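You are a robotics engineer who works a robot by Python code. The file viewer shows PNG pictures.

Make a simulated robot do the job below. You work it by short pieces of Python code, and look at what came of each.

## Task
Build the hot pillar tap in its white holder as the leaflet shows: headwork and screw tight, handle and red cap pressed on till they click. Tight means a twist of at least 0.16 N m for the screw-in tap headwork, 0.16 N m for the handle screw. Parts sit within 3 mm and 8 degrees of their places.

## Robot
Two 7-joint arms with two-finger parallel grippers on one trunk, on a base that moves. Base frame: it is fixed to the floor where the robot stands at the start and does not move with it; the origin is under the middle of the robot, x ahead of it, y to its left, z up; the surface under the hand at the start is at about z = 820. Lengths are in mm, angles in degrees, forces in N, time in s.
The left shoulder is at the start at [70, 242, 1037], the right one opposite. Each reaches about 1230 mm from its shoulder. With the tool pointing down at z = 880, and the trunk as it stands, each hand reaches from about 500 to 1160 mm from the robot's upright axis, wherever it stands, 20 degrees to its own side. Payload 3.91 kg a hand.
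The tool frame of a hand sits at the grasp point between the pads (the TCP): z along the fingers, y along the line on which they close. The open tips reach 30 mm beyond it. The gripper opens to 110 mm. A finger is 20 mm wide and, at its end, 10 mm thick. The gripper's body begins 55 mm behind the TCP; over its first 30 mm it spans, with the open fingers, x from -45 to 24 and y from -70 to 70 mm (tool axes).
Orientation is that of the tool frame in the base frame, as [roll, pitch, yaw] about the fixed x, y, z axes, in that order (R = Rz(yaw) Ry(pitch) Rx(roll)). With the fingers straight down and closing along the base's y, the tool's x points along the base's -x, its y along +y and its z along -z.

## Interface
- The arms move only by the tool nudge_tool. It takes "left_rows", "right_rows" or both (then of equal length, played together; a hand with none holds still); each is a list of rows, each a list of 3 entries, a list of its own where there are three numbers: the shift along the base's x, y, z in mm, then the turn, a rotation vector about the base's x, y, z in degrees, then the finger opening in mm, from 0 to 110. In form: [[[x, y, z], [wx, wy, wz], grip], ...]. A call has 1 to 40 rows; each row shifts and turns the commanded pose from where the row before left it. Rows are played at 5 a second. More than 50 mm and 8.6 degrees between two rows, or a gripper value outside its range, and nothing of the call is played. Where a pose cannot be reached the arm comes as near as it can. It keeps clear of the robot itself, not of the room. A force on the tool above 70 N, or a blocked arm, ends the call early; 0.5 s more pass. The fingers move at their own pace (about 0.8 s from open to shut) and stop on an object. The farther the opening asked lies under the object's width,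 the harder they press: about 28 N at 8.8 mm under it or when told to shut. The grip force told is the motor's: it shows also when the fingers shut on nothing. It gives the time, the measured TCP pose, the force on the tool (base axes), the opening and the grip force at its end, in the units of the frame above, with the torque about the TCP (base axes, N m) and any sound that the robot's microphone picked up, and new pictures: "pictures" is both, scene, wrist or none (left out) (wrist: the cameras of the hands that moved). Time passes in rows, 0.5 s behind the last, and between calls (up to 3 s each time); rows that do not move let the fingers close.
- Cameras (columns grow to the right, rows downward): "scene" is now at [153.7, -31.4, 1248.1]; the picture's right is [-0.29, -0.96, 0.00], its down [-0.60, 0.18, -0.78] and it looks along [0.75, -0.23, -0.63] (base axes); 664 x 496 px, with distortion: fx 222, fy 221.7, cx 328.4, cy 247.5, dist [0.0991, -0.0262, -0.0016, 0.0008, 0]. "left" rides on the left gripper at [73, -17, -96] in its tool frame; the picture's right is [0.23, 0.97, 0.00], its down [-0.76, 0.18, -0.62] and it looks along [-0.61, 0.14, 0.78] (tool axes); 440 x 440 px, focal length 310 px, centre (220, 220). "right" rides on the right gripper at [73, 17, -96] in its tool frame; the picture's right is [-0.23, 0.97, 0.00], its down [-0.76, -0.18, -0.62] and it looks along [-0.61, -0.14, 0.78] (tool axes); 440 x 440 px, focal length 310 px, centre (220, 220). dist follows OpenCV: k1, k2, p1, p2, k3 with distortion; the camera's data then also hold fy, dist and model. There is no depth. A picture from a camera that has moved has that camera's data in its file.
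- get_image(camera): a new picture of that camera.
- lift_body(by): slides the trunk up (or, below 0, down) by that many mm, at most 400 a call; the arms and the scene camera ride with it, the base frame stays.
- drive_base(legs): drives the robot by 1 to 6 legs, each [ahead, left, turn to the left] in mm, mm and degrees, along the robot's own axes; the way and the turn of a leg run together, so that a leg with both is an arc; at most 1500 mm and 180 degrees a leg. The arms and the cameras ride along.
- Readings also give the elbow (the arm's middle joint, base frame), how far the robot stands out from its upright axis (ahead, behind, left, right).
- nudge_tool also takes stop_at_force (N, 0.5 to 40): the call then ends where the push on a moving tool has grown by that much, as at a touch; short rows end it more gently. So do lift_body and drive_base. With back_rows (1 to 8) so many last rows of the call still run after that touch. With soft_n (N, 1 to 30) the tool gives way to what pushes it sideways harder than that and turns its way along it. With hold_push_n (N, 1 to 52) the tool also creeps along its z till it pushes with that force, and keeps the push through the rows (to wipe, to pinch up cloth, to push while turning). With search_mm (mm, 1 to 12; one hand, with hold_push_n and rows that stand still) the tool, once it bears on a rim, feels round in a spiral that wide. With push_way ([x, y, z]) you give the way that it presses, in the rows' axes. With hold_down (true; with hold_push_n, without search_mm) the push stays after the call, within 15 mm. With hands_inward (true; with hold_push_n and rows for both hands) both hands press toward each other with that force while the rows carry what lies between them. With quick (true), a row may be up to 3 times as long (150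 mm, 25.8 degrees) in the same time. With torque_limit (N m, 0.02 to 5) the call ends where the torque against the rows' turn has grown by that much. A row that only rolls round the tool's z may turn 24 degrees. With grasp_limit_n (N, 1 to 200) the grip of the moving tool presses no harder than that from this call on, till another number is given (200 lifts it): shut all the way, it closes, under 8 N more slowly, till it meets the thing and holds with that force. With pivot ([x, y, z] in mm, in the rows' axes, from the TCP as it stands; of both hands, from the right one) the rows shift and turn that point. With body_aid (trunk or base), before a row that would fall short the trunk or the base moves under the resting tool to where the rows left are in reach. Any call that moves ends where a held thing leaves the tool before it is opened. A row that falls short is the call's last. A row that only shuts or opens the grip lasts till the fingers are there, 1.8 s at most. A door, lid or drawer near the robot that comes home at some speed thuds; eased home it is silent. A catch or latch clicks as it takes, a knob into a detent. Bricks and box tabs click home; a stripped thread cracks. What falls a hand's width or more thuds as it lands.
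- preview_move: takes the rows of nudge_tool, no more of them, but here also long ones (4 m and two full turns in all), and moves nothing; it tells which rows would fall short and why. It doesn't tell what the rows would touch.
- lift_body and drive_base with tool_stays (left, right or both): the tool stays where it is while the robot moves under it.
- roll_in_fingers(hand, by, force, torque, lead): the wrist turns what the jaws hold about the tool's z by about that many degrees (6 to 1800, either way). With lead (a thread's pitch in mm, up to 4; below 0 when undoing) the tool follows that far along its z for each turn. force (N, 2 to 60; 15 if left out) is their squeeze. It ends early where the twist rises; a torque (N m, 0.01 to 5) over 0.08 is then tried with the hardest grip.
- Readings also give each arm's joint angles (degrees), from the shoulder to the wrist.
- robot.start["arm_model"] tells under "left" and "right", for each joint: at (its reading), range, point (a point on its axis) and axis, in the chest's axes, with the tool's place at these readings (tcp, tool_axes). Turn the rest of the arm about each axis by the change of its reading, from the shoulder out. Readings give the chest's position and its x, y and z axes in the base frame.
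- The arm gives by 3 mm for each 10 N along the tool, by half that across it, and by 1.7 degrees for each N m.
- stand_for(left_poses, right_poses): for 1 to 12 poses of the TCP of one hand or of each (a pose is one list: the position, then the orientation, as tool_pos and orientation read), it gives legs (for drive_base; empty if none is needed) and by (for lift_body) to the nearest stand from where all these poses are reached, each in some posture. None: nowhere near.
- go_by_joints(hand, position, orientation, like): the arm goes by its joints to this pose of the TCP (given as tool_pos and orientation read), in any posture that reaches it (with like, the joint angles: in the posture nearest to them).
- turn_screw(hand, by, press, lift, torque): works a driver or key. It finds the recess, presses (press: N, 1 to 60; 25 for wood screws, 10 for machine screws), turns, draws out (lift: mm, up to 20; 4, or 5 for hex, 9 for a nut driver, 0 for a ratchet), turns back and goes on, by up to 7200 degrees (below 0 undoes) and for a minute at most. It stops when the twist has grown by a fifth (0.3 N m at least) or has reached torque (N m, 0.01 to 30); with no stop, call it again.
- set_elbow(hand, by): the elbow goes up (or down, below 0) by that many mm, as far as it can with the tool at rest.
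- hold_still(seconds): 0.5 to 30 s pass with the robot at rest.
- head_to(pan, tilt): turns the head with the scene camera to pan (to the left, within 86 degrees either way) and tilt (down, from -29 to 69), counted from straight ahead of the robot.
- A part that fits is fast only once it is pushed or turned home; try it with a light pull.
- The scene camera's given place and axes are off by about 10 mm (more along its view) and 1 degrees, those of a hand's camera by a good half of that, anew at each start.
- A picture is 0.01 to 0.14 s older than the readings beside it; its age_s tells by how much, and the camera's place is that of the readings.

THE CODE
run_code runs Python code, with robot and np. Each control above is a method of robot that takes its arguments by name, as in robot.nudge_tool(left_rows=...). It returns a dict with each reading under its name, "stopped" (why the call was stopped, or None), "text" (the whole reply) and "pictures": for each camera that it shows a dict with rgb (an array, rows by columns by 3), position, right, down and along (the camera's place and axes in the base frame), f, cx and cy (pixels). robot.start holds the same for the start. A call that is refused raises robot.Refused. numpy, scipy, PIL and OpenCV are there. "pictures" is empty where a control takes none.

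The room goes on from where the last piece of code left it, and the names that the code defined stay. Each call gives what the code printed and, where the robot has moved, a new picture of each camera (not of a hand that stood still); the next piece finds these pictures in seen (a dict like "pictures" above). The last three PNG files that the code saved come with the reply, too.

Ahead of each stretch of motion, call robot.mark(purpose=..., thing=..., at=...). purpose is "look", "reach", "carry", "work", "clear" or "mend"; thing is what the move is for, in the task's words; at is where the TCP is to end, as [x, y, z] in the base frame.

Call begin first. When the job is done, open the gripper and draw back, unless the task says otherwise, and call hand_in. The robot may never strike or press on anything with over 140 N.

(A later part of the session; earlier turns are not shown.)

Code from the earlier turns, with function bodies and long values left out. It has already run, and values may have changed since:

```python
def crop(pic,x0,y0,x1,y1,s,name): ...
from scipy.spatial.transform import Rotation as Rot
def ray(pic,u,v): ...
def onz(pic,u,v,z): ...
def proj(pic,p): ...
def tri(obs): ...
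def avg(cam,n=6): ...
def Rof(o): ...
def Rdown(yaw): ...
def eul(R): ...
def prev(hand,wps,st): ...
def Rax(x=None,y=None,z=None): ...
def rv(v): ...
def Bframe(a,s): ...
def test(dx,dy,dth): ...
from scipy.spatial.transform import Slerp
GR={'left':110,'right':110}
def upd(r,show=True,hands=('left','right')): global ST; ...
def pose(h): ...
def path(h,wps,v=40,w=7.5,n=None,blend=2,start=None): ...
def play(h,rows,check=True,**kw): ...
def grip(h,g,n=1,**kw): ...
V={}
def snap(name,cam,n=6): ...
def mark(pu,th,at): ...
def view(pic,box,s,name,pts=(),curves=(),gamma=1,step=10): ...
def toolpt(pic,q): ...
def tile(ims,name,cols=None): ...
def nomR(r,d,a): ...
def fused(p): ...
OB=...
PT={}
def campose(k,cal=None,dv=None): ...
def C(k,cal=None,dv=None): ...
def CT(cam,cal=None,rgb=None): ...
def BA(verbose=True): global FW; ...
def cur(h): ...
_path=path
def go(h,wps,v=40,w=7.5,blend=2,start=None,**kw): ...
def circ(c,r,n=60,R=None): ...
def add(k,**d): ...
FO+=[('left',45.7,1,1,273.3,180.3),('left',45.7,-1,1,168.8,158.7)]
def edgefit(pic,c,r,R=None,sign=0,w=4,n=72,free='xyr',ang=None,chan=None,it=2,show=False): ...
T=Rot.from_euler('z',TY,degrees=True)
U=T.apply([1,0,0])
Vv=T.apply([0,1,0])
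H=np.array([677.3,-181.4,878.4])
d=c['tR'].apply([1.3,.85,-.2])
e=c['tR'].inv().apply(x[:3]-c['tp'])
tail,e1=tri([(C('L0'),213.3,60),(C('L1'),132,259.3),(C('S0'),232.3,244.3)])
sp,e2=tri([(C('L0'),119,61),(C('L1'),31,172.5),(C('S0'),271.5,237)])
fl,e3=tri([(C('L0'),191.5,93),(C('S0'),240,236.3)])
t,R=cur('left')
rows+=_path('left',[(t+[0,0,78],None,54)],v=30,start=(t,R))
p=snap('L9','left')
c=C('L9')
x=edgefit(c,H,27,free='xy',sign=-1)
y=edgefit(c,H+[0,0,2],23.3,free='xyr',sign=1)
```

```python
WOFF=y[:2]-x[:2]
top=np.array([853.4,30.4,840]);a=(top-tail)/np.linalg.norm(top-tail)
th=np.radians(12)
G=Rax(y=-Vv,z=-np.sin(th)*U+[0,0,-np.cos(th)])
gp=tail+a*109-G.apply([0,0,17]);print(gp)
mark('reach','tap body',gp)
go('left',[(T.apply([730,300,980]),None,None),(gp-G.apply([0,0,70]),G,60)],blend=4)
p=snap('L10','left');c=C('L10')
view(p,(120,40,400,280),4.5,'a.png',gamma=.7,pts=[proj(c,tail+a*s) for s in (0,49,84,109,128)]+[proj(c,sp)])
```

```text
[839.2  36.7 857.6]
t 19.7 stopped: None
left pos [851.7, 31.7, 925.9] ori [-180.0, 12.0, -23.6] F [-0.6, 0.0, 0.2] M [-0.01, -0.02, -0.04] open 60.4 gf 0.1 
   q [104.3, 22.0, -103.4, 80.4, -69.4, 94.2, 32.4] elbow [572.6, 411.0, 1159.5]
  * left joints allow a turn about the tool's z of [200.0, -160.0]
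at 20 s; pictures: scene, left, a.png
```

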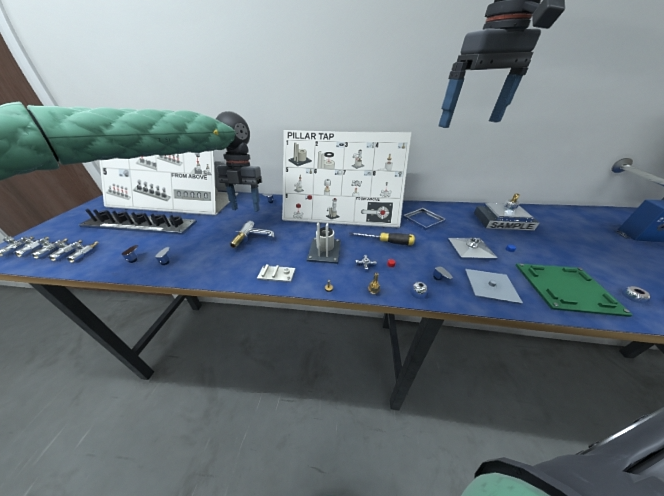

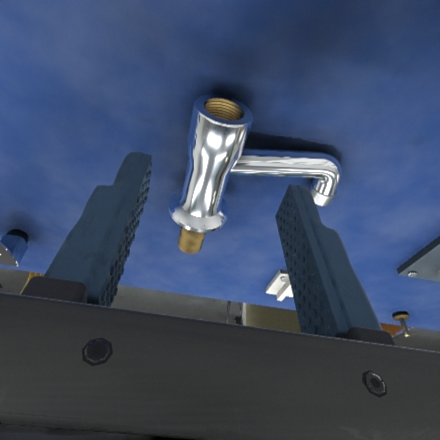

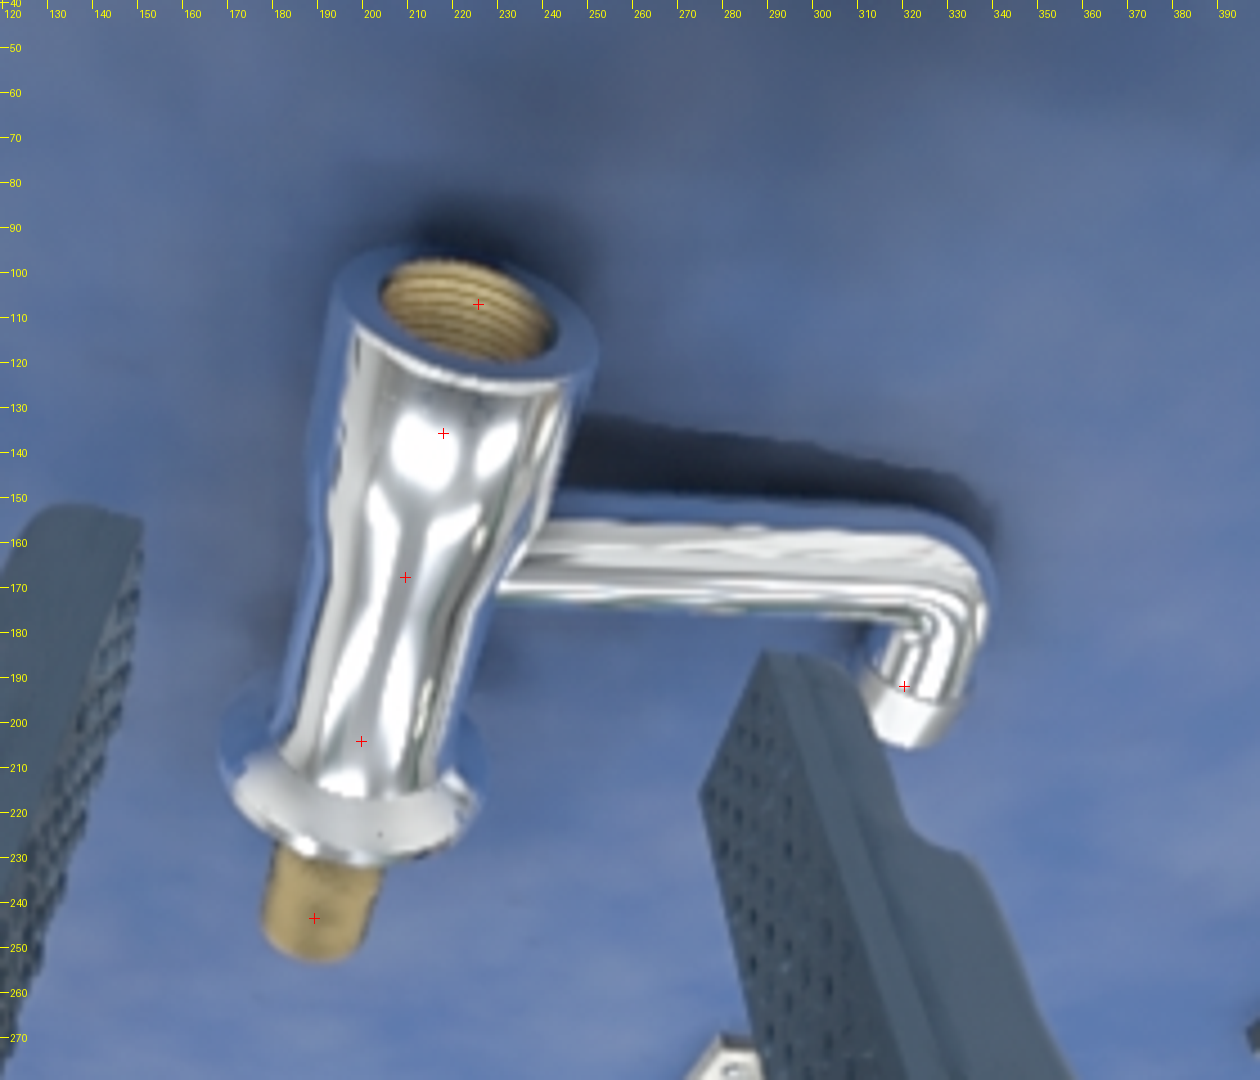

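```python
top,e=tri([(C('L10'),223,108.7),(C('L0'),158.5,142.3)]);print(top,e)
a=(top-tail);Lb=np.linalg.norm(a);a/=Lb;print(Lb,np.round(a,3).tolist())
s=sp-tail;s-=a*(s@a);print('spout reach',np.linalg.norm(s));s/=np.linalg.norm(s);print(np.round(s,3).tolist())
B0=Bframe(a,s)
x=edgefit(C('L10'),top,11.5,R=B0,free='xyr',sign=1,chan=[-1,0,1])
def bodycurves(c,tail,B,sh=86.5,sr=7.5):
    a=B.apply([0,0,1]);s=B.apply([1,0,0])
    cv=[proj(c,circ(tail+a*h,r,R=B)) for h,r in ((0,10),(50,24),(Lb,17.5),(Lb,11.5),(Lb-25,17.5))]
    cv+=[proj(c,circ(tail+a*sh+s*d,sr,R=B*rv([0,90,0]))) for d in (20,45,70)]
    return cv
i1=view(V['L10'],(150,80,350,270),4.5,'a.png',gamma=.7,curves=bodycurves(C('L10'),tail,B0))
i2=view(V['L0'],(95,40,235,165),6.5,'a.png',gamma=.7,curves=bodycurves(C('L0'),tail,B0))
tile([i1,i2],'a.png')
```

```text
[853.2  31.6 841.2] [0.4, 0.4]
127.38665657264006 [0.917, -0.398, -0.041]
spout reach 89.47034792563306
[-0.399, -0.903, -0.161]
fit [853.37, 31.48, 841.18, 11.13] med res 0.17
at 20 s; pictures: a.png
```

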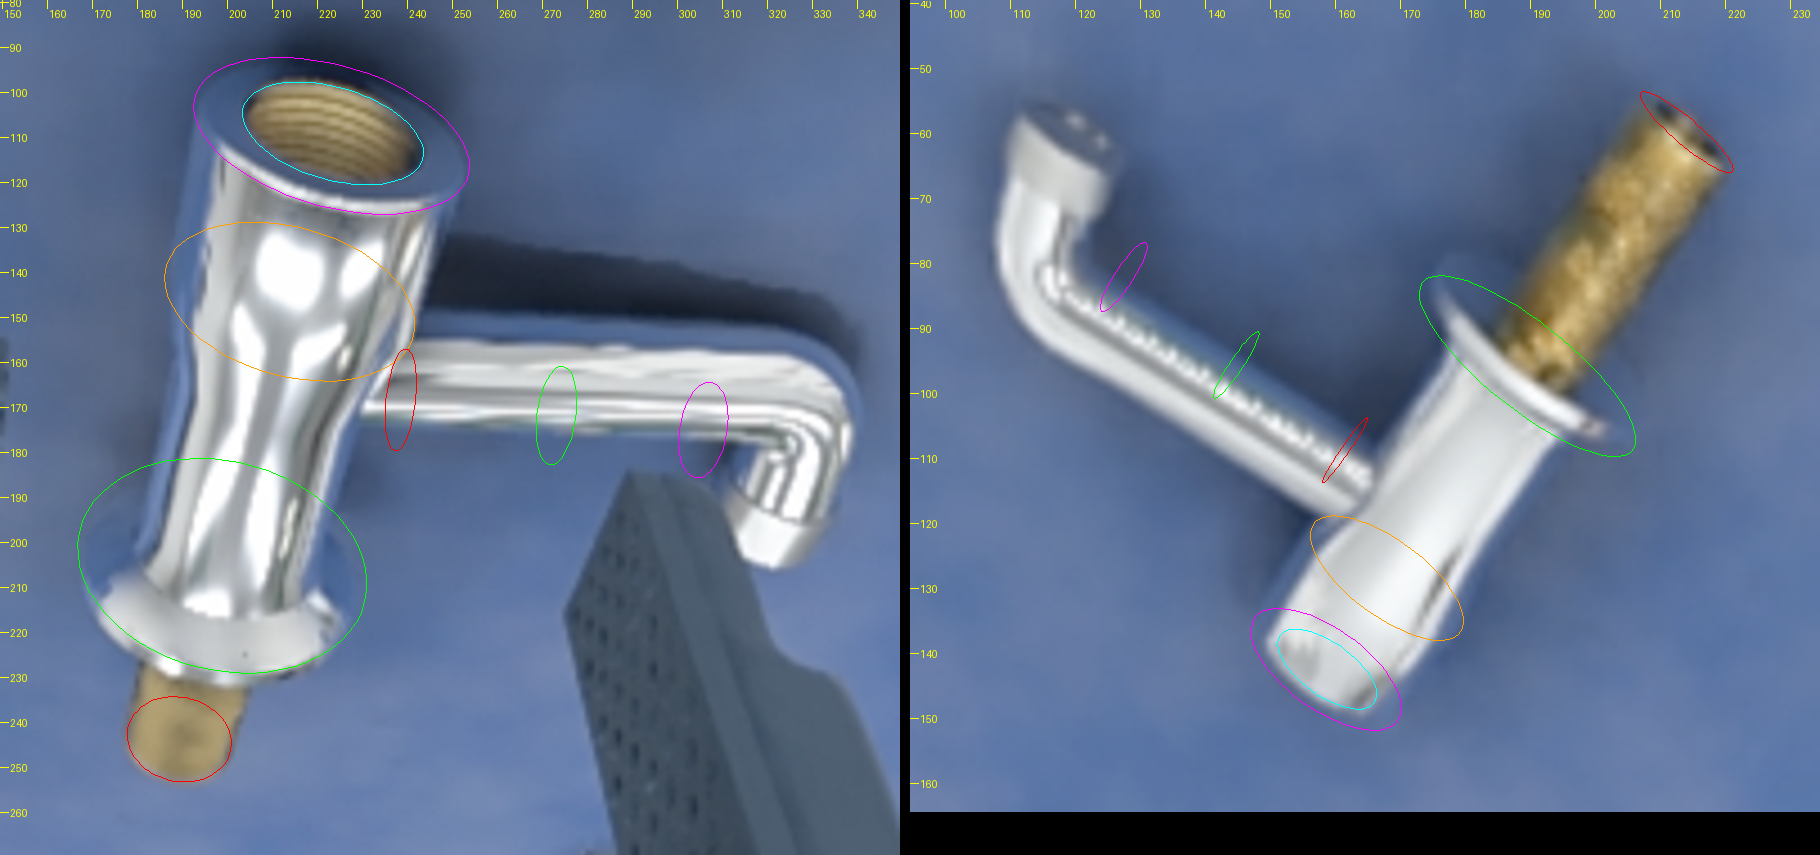

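```python
gp=tail+a*116.5-G.apply([0,0,15]);print(gp,'lowest tip',(gp+G.apply([10,0,30]))[2])
mark('reach','tap body',gp)
go('left',[(gp,G,52)],v=25)
p=snap('L11','left');c=C('L11');print(fused(p)[0])
view(p,(120,100,400,330),4.5,'a.png',gamma=.7,curves=bodycurves(c,tail,B0,94))
```

```text
[846.1  34.6 856.3] lowest tip 824.8753148484008
t 21.1 stopped: None
left pos [845.5, 35.3, 856.1] ori [179.9, 12.1, -23.8] F [-0.3, -0.1, 0.0] M [-0.02, 0.0, 0.02] open 52.2 gf 0.2 
   q [101.2, 22.6, -105.9, 82.4, -71.6, 89.9, 33.0] elbow [573.5, 418.0, 1131.7]
  * left joints allow a turn about the tool's z of [200.0, -150.0]
[845.5  35.7 856.5]
at 21 s; pictures: scene, left, a.png
```

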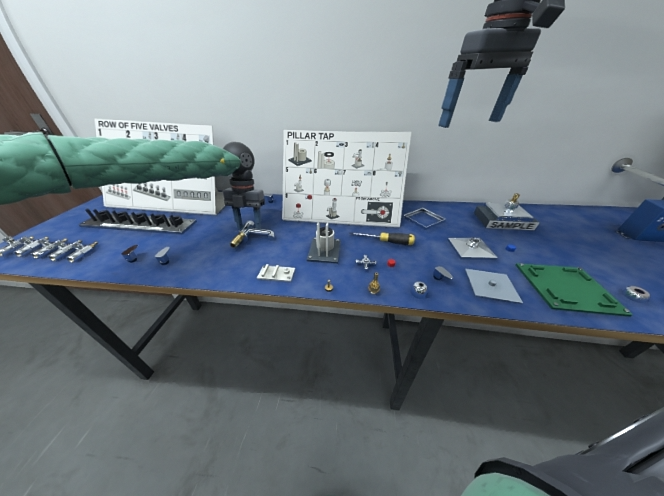

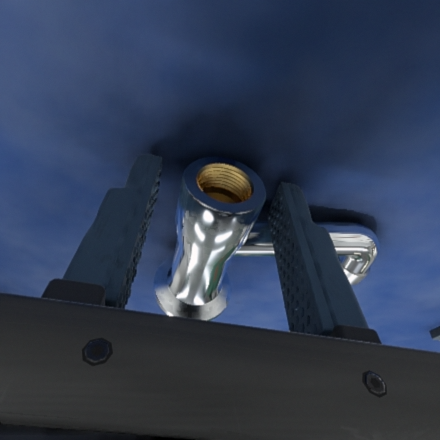

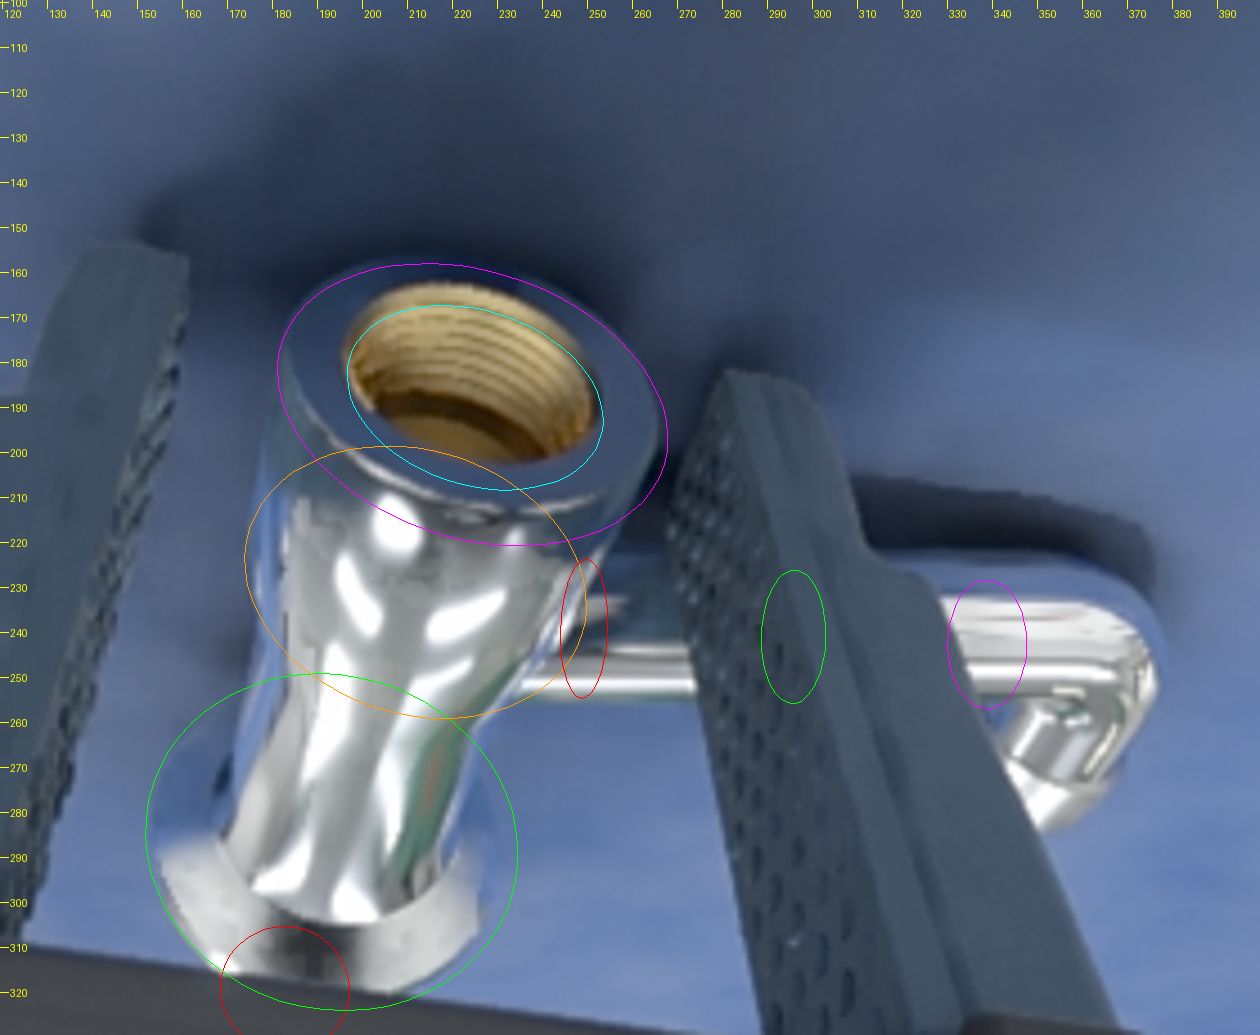

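```python
x10=edgefit(C('L10'),top,11.2,R=B0,free='xyr',sign=1,chan=[-1,0,1])
x11=edgefit(C('L11'),top+a*2.5,11.2,R=B0,free='xyr',sign=1,chan=[-1,0,1],w=6,it=3)
u10=proj(C('L10'),x10[:3]);u11=proj(C('L11'),x11[:3])
print(tri([(C('L10'),*u10),(C('L11'),*u11)]))
top2,e=tri([(C('L10'),*u10),(C('L11'),*u11),(C('L0'),158.5,142.3)]);print(top2,e)
c=C('L11');print(c['tR'].inv().apply(x11[:3]-c['tp']))
print(V['L10']['tp'],fused(V['L10'])[0],V['L11']['tp'],fused(V['L11'])[0])
```

```text
fit [853.37, 31.47, 841.18, 11.12] med res 0.19
fit [855.82, 31.35, 841.08, 11.21] med res 0.2
(array([849.3,  32.6, 834.1]), [0.1, 0.1])
[853.6  31.5 839.9] [0.9, 0.8, 0.4]
[14.2 -0.2 12.7]
[851.7  31.7 925.9] [852.4  30.9 926.2] [845.5  35.3 856.1] [845.5  35.7 856.5]
at 21 s; pictures: none, as the robot has not moved
```

```python
r=play('left',[[list(map(float,a*1.5)),[0,0,0],52],[[0,0,0],[0,0,0],0]],grasp_limit_n=200)
p=snap('L12','left');c=C('L12')
x12=edgefit(c,x11[:3],11.2,R=B0,free='xyr',sign=1,chan=[-1,0,1],w=6,it=3)
topT=c['tR'].inv().apply(x12[:3]-c['tp']);BT=c['tR'].inv()*B0;print(topT)
Lb=128.5
B1=Bframe([0,0,1],-U);G1=B1*BT.inv();print(eul(G1),G1.as_matrix().round(2).tolist())
fin=np.array([*H[:2],880.4+Lb-45])-G1.apply(topT);print(fin)
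t,R=cur('left')
wps=[(t+[0,0,90],None,None),(T.apply([730,290,1020]),Slerp([0,1],Rot.concatenate([R,G1]))(.5),None),(fin+[0,0,70],G1,None)]
rowsL=_path('left',wps,v=35,w=7,blend=4,start=(t,R));print(len(rowsL))
print(robot.preview_move(left_rows=rowsL+[[[0,0,-70],[0,0,0],0]])['text'])
# where would the right camera see the holder from, on its way to the jumper?
def fake(cam,t,R):
    ct=CT(cam);return dict(position=np.array(t)+R.apply(ct['position']),right=R.apply(ct['right']),down=R.apply(ct['down']),along=R.apply(ct['along']),f=310.,cx=220.,cy=220.)
for t_,R_ in (([514,-143,930],Rdown(-10)),([514,-143,900],Rdown(-10)),([530,-190,940],Rdown(0)*rv([0,-20,0])),([540,-230,940],Rdown(20)*rv([0,-25,0]))):
    f=fake('right',t_,R_);print(R_.apply([0,0,1]),f['position'],proj(f,[H,H+[0,0,25],H+[0,0,80],PT['postR'],PT['jtop']]).round().tolist())
```

```text
t 22.4 stopped: None
left pos [845.4, 34.4, 855.0] ori [179.8, 12.0, -23.8] F [1.1, 0.4, 0.5] M [-0.04, 0.1, -0.05] open 34.6 gf 28.3 
   q [101.1, 22.5, -105.8, 82.0, -71.6, 89.9, 32.7] elbow [575.6, 417.6, 1126.2]
  * left joints allow a turn about the tool's z of [200.0, -150.0]
fit [855.11, 31.38, 841.08, 11.14] med res 0.11
[12.7 -1.1 11.8]
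[-177.83818874382598, -80.28919971287982, -125.28485961546826] [[-0.1, -0.84, -0.54], [-0.14, 0.55, -0.83], [0.99, -0.01, -0.17]]
[ 683.9 -169.3  953.4]
23
every row is in reach
[ 0.  0. -1.] [ 451.4 -117.4 1022.2] [[260.0, 331.0], [264.0, 360.0], [274.0, 446.0], [258.0, 375.0], [223.0, 125.0]]
[ 0.  0. -1.] [ 451.4 -117.4  992.2] [[265.0, 367.0], [269.0, 403.0], [282.0, 510.0], [264.0, 434.0], [223.0, 148.0]]
[ 0.3  0.  -0.9] [ 436.3 -175.7 1004. ] [[264.0, 237.0], [269.0, 264.0], [282.0, 333.0], [284.0, 281.0], [298.0, 7.0]]
[ 0.4  0.1 -0.9] [ 442.2 -250.3  995.6] [[250.0, 223.0], [254.0, 250.0], [266.0, 317.0], [290.0, 268.0], [391.0, 10.0]]
at 22 s; pictures: scene, left
```

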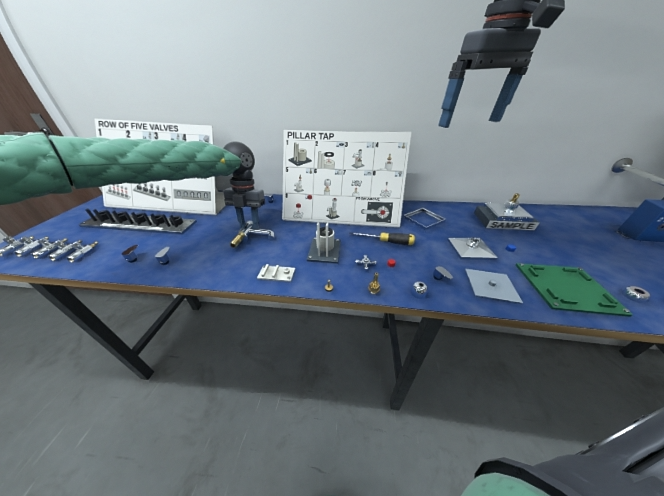

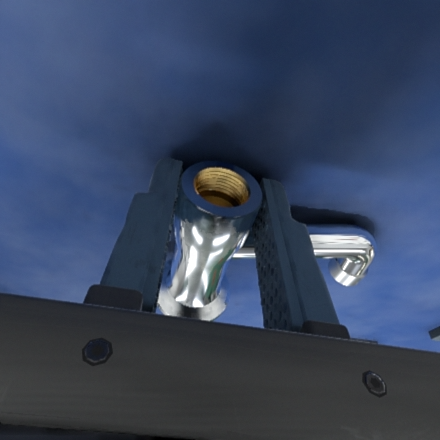

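```python
tR_=np.array([580,-280,965]);RR_=Rdown(42)*rv([0,-22,0])
f=fake('right',tR_,RR_);print(RR_.apply([0,0,1]),f['position'],proj(f,[H,H+[0,0,25],H+[0,0,70],PT['postR'],PT['hbBR'],PT['hbFL'],PT['handle']]).round().tolist())
rowsR=_path('right',[(tR_,RR_,110)],n=len(rowsL),start=cur('right'))
pv=robot.preview_move(left_rows=rowsL,right_rows=rowsR)['text'];print(pv)
def both(rl,rr,**kw):
    pv=robot.preview_move(left_rows=rl,right_rows=rr)['text']
    if 'every row' not in pv: raise RuntimeError(pv)
    r=robot.nudge_tool(left_rows=rl,right_rows=rr,**kw);GR['left']=rl[-1][2];GR['right']=rr[-1][2];return upd(r)
mark('carry','tap body',fin)
both(rowsL,rowsR)
snap('L13','left');snap('R13','right');snap('S13','scene')
c=C('L13');Bn=c['tR']*BT;topn=toolpt(c,topT);tailn=topn-Bn.apply([0,0,Lb]);print(topn,tailn)
def cv2_(k): return [proj(C(k),circ(tailn,10,R=Bn)),proj(C(k),circ(tailn+Bn.apply([0,0,45]),23,R=Bn)),proj(C(k),circ(H,27))]
view(V['R13'],(110,60,380,320),4.5,'a.png',gamma=.8,curves=cv2_('R13'),pts=[proj(C('R13'),PT[n]) for n in ('hbBR','hbFL','hbBL','postR')])
view(V['S13'],(285,170,365,265),12,'b.png',curves=cv2_('S13'),step=5)
```

```text
[ 0.3  0.3 -0.9] [ 499.2 -333.5 1025.7] [[257.0, 202.0], [261.0, 227.0], [271.0, 277.0], [318.0, 238.0], [200.0, 158.0], [323.0, 150.0], [230.0, 15.0]]
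every row is in reach
t 28.1 stopped: None
left pos [685.2, -170.5, 1024.3] ori [-178.5, -80.3, -124.7] F [-0.2, -0.3, -3.1] M [0.03, -0.11, 0.03] open 34.6 gf 27.4 
   q [69.1, 20.0, -58.9, 95.9, -43.5, 64.9, -58.0] elbow [561.4, 396.3, 870.7]
right pos [578.1, -279.8, 967.9] ori [-179.9, 21.8, -138.3] F [-0.6, 0.2, 0.3] M [0.04, 0.0, 0.02] open 110.2 gf 0.2 
   q [-23.2, 120.7, 28.5, 135.2, 104.5, -50.7, 17.2] elbow [214.9, -695.9, 1292.2]
  * left joints allow a turn about the tool's z of [130.0, -300.0]
  * right joints allow a turn about the tool's z of [180.0, -190.0]
[ 679.3 -181.9 1034.5] [ 679.  -181.8  906. ]
at 28 s; pictures: scene, right, left, a.png, b.png
```

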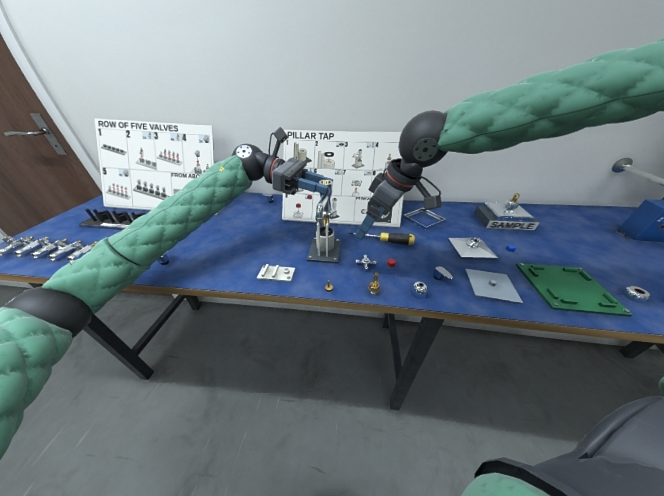

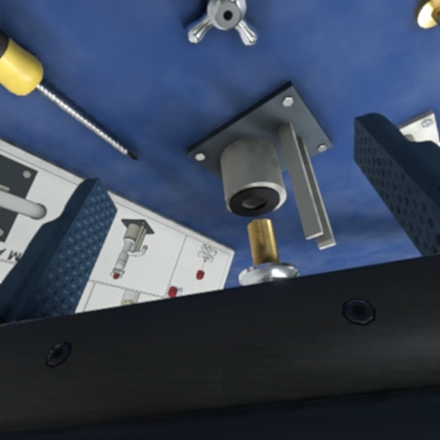

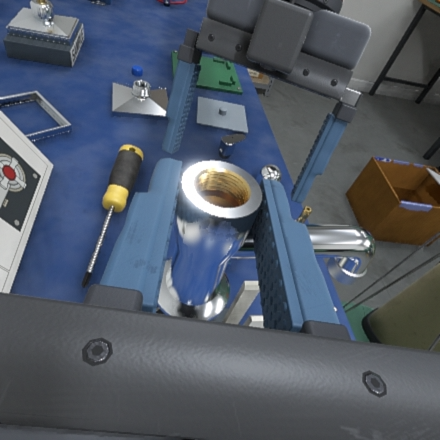

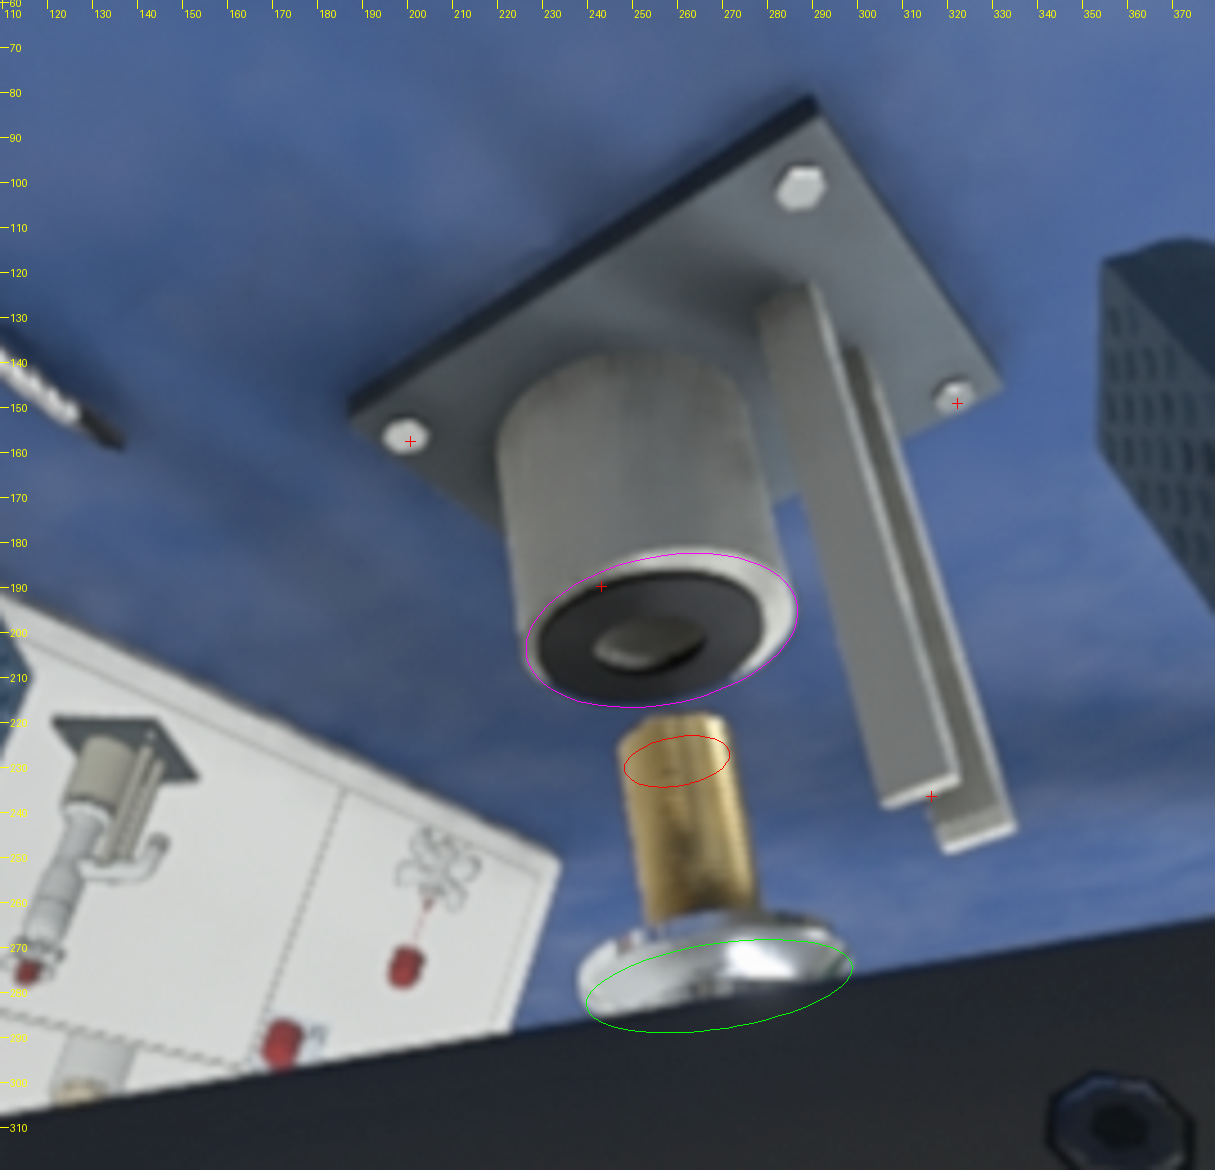

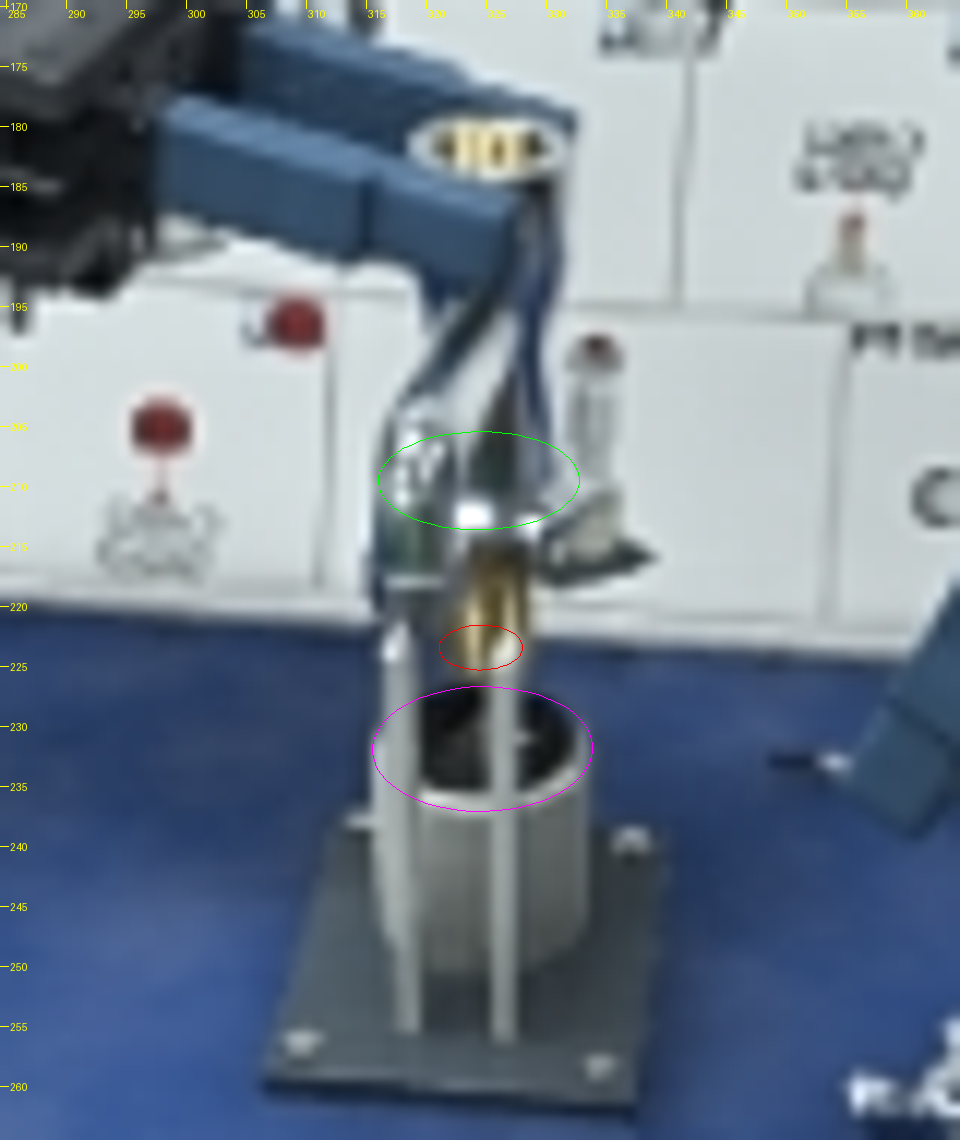

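```python
upd(robot.set_elbow(hand='left',by=170),hands=('left',))
snap('L14','left');snap('R14','right');snap('S14','scene')
add('R14',hbBR=(199.7,156.5),hbFL=(321.7,148.2),hbFR=(287.4,101.2))
add('L7',hbFR=(249.3,232));add('L9',hbBL=(178.7,47),hbBR=(275.7,72.8),hbFL=(163.2,161.3),hbFR=(241.5,177.7));add('S0',hbFR=(334.5,257.7))
view(V['R14'],(110,60,380,320),4.5,'a.png',gamma=.8)
view(V['L14'],(140,140,400,340),5,'b.png')
view(V['S14'],(295,172,355,265),13,'c.png',step=5)
```

```text
t 29.7 stopped: None
left pos [685.1, -170.9, 1024.2] ori [-178.5, -80.3, -124.7] F [0.1, 0.8, -3.6] M [0.03, -0.09, 0.03] open 34.6 gf 27.6 
   q [89.8, 25.9, -86.9, 95.9, -14.2, 54.4, -79.8] elbow [573.1, 447.4, 1038.0]
at 30 s; pictures: scene, a.png, b.png, c.png
```

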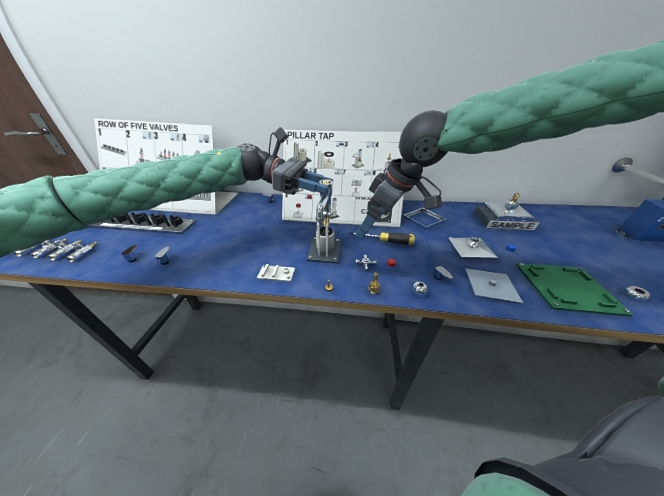

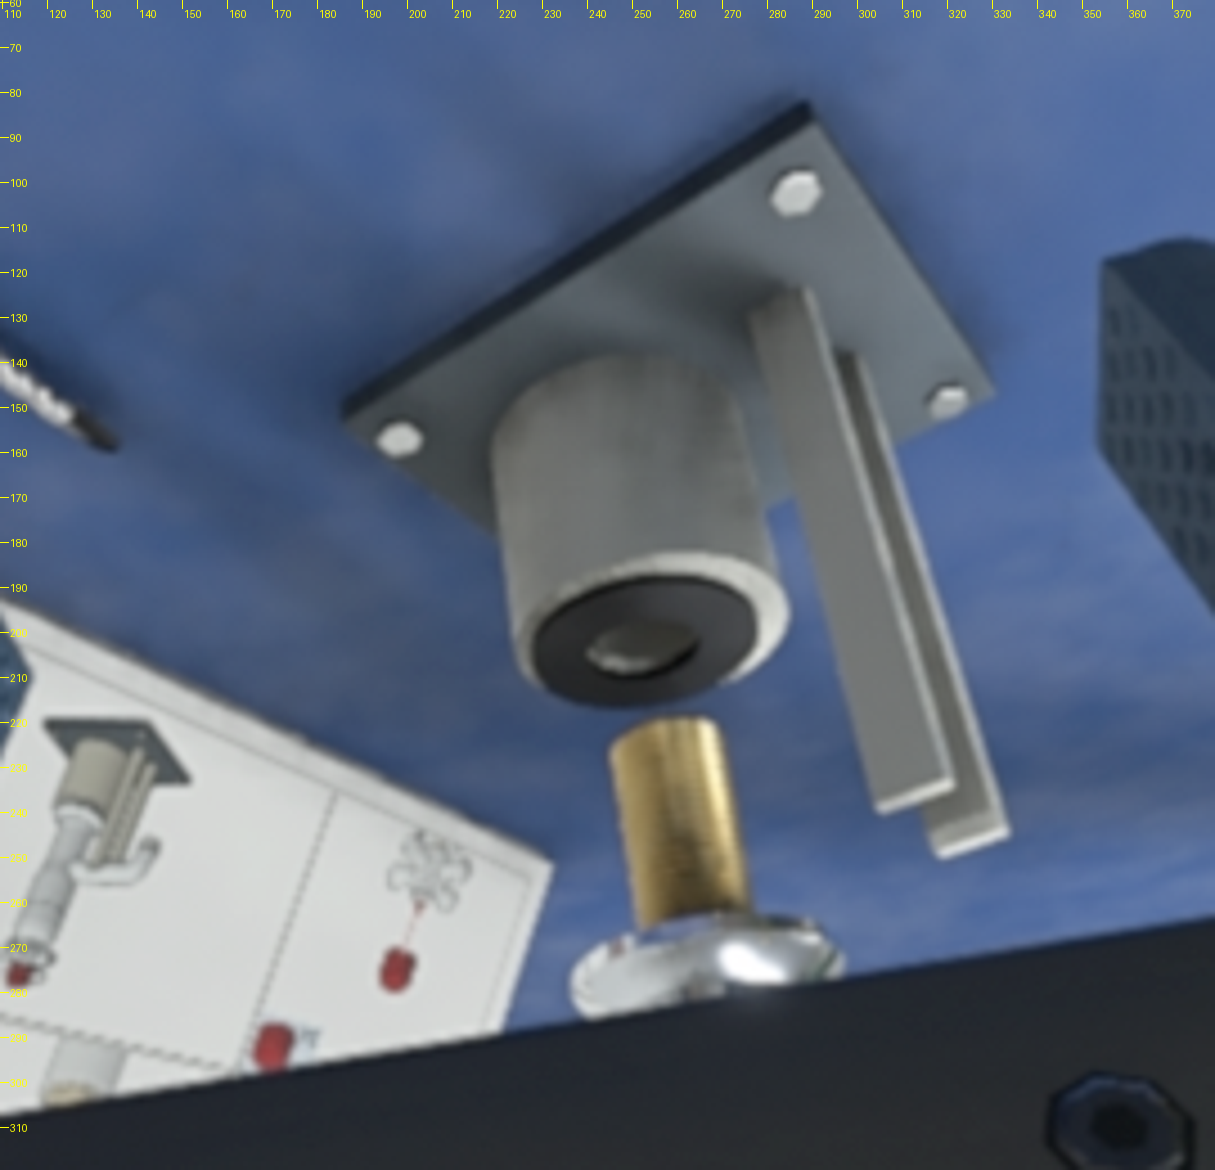

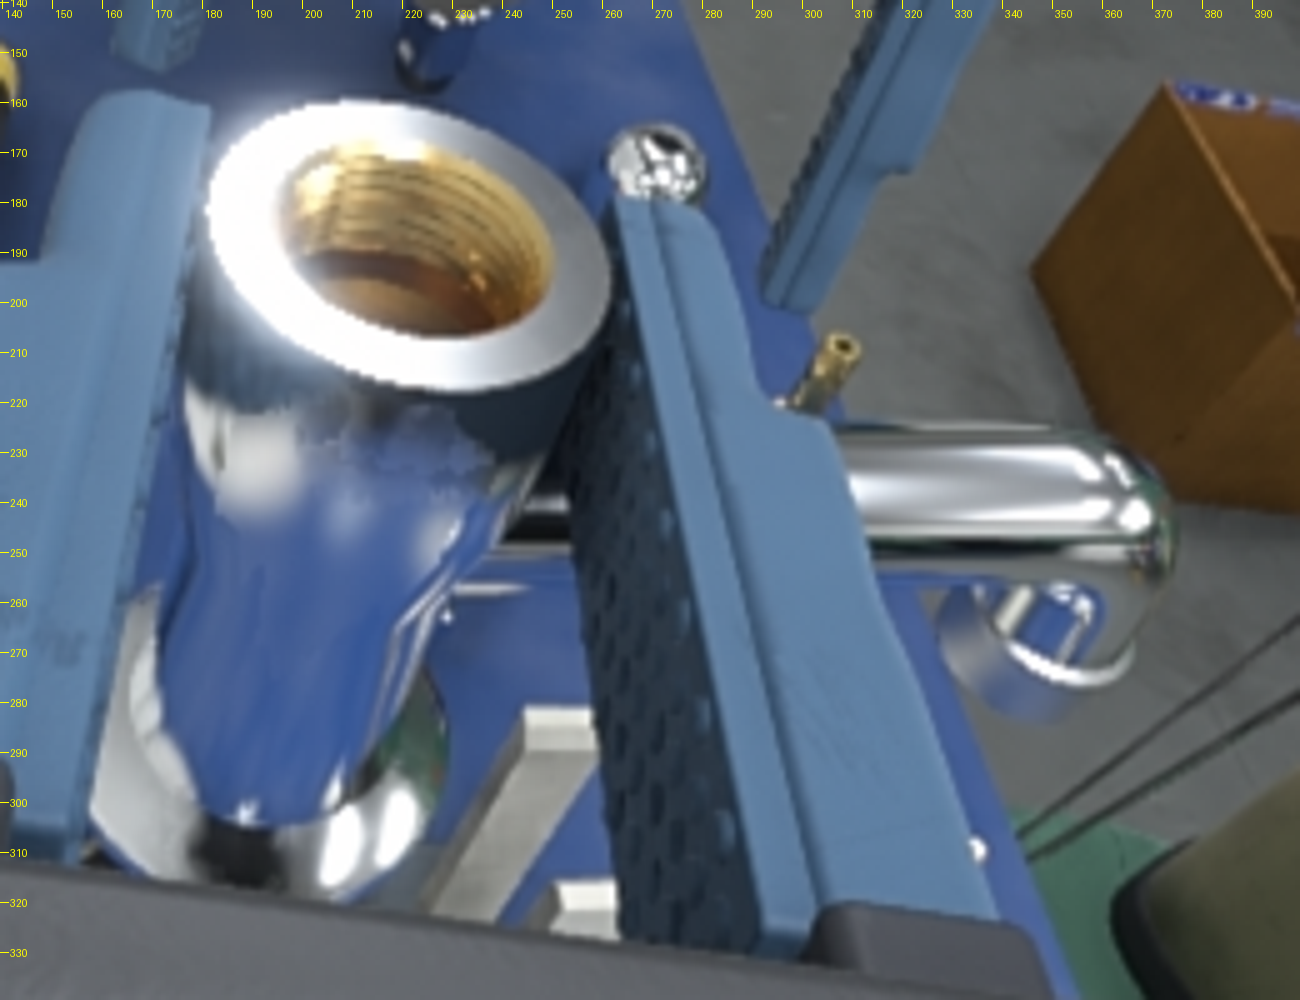

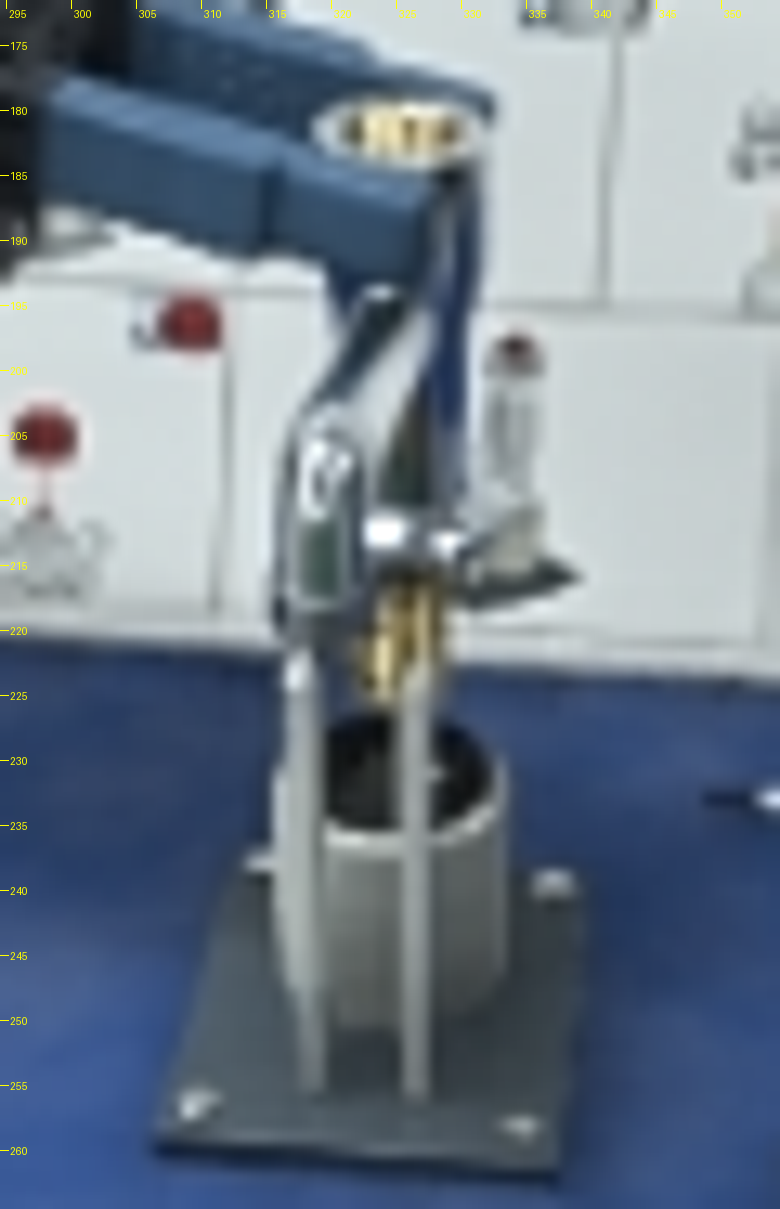

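```python
add('R13',hbBR=(199.7,156.5),hbFL=(321.7,148.2),hbFR=(287.4,101.2))
add('R14',hbBR=(198.4,157.2),hbFL=(320.1,148.9),hbFR=(286.4,102.2))
add('S14',hbFL=(309.6,256.2),hbBR=(337.2,239.3),hbFR=(334.5,257.9),btop=(325.3,181.7),bsp=(319.2,219))
add('L14',shroud=(272.4,168),spin=(308,208.7),btop=(222,187.3),bsp=(345.5,269));add('S0',spin=(376,272.8))
FO+=[('left',34.6,1,1,262.2,178.6),('left',34.6,-1,1,181.3,160.8)]
x=edgefit(C('R14'),H,27,free='xy',ang=[(-60,60)],sign=-1)
BA()
c=C('R14')
o,d=ray(c,257,224.2);o2,d2=ray(C('S14'),325.2,223)
k=np.linalg.solve(np.stack([d[:2],-d2[:2]],1),(o2-o)[:2]);tl=o+d*k[0];print('tail',tl)
o,d=ray(c,263.6,264);o2,d2=ray(C('S14'),325.3,217)
k=np.linalg.solve(np.stack([d[:2],-d2[:2]],1),(o2-o)[:2]);print('tail up',o+d*k[0])
y=edgefit(c,H+[0,0,2],23.2,free='xy',sign=1,ang=[(150,400)])
x=edgefit(C('L9'),H,27,free='xy',sign=-1);y=edgefit(C('L9'),H+[0,0,2],23.3,free='xyr',sign=1)
s_=PT['bsp']-PT['btop'];print('spout yaw',np.degrees(np.arctan2(-s_[1],-s_[0])))
for A,B in (('hbBL','hbFL'),('hbBR','hbFR')): d=PT[A]-PT[B];print(np.degrees(np.arctan2(d[1],d[0])))
```

```text
fit [677.27, -181.79, 878.4, 27.0] med res 0.1
left [2.53, 0.14, 5.09, -0.02, 0.12, -0.06] sd [0.39, 0.32, 0.45, 0.13, 0.12, 0.09]
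right [-6.58, -2.41, 3.73, -0.09, -0.44, 1.03] sd [0.5, 0.45, 0.42, 0.19, 0.16, 0.1]
scene [-0.21, -2.1, 1.08, 0.4, -0.08, -0.05] sd [3.59, 2.97, 3.1, 0.37, 0.28, 0.21]
fw [9.6 1. ] cost 22.2 big [('fleft110-1-1', array([-0. , -0.9]))]
c1 [600.6  26.8 825.2] [0.4 0.7 1.1]
c2 [564.4 -56.1 824.9] [0.4 0.4 1.3]
c3 [608.6 -75.6 826. ] [0.3 0.4 1. ]
c4 [644.5   7.1 826. ] [0.4 0.6 1. ]
bolt [573.8 -52.8 829.3] [0.4 0.4 1.3]
screw [597.4 -51.  838.5] [0.3 0.4 1. ]
hbBR [ 691.7 -227.   830.7] [0.4 0.4 0.8]
leafBR [ 710.4 -461.9  823.4] [1.9 1.  3.2]
hbFL [ 636.4 -124.2  830.7] [0.4 0.4 0.8]
hole [ 677.8 -181.7  878.1] [0.6 0.4 1.6]
hbBL [ 720.6 -161.   830.7] [0.4 0.4 1.6]
jtop [ 514.1 -143.5  849.6] [1.  0.6 1.2]
cap [ 548.8 -337.8  832. ] [1.  1.  1.4]
handle [ 568.7 -268.5  840.4] [0.9 0.7 1.3]
shroud [ 439. -348.  850.] [1.3 0.9 1.2]
postR [ 630.7 -173.   935.8] [0.8 0.4 1.2]
hbFR [ 607.3 -190.2  830.6] [0.4 0.4 0.7]
btop [ 675.8 -185.2 1029.8] [1.  1.  1.1]
bsp [ 595.4 -145.6  975. ] [1.2 0.6 1.1]
spin [ 476.  -247.3  880.1] [1.2 0.8 1.2]
{'L1': array([ 0.1, -0. ,  0.1, -0. , -0. ,  0. ]), 'L14': array([-0.2,  0.2,  0. ,  0. ,  0. , -0. ]), 'L2': array([-0.2,  0.2, -0.2, -0. ,  0. , -0. ]), 'L3': array([-0.1, -0.7, -0.2,  0. , -0. ,  0. ]), 'L5': array([-0.1,  0.1,  0.3,  0. ,  0. , -0. ]), 'L6': array([ 0.3,  0. ,  0.1, -0. , -0. , -0. ]), 'L7': array([ 0.4, -0.2, -0.5, -0. , -0. ,  0. ]), 'L9': array([-0.3,  0.1,  0.3,  0. ,  0. , -0. ]), 'R0': array([-0.1, -0.1, -0.1, -0. ,  0. , -0. ]), 'R13': array([ 0.1,  0.4,  0.2,  0. , -0. ,  0. ]), 'R14': array([ 0.1,  0.1, -0. ,  0. ,  0. , -0. ]), 'S0': array([ 0., -0., -0., -0., -0.,  0.]), 'S14': array([-0., -0.,  0.,  0.,  0., -0.])}
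tail [ 677.3 -183.8  903. ]
tail up [ 677.4 -184.3  939.3]
fit [677.9, -183.71, 880.4, 23.2] med res 0.29
fit [677.92, -181.63, 878.4, 27.0] med res 0.13
fit [679.19, -182.64, 880.4, 23.01] med res 0.15
spout yaw -26.238721750701377
-23.615148179266633
-23.54684999652804
at 30 s; pictures: none, as the robot has not moved
```

```python
H=np.array([677.8,-181.7,878.2])
t,R=cur('left');tl=np.array([677.3,-183.8,903.])
ax=np.array([-.9,-1.3,127]);ax/=np.linalg.norm(ax)
dR=rv([0,0,2.1])*Rot.from_rotvec(np.cross(ax,[0,0,1]))
tg=np.array([678.3,-182.2,885])+dR.apply(t-tl)
go('left',[(tg,dR*R,None)],v=10,start=(t,R))
snap('L15','left');snap('R15','right');snap('S15','scene')
c=C('R15');x=edgefit(c,H,27,free='xy',ang=[(-60,60)],sign=-1)
q=np.array([678.3,-182.2,885])
view(V['R15'],(190,130,340,290),7,'a.png',gamma=.8,curves=[proj(c,circ(q,10.3)),proj(c,circ(q+[0,0,45],23)),proj(c,circ(H,27))],pts=[proj(c,PT[n]) for n in ('hbBR','hbFL')])
c=C('S15');view(V['S15'],(295,172,355,265),13,'c.png',step=5,curves=[proj(c,circ(q,10.3)),proj(c,circ(q+[0,0,127],17)),proj(c,circ(q+[0,0,72]-90*U,9))])
```

```text
t 31.1 stopped: None
left pos [685.3, -167.5, 1005.5] ori [-179.2, -80.8, -121.8] F [0.1, 0.5, -3.5] M [0.0, -0.04, 0.01] open 34.6 gf 28.0 
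   q [89.1, 26.8, -88.2, 97.0, -13.8, 51.5, -81.2] elbow [569.7, 456.6, 1033.4]
  * left joints allow a turn about the tool's z of [120.0, -300.0]
fit [677.04, -181.91, 878.2, 27.0] med res 0.19
at 31 s; pictures: scene, left, a.png, c.png
```

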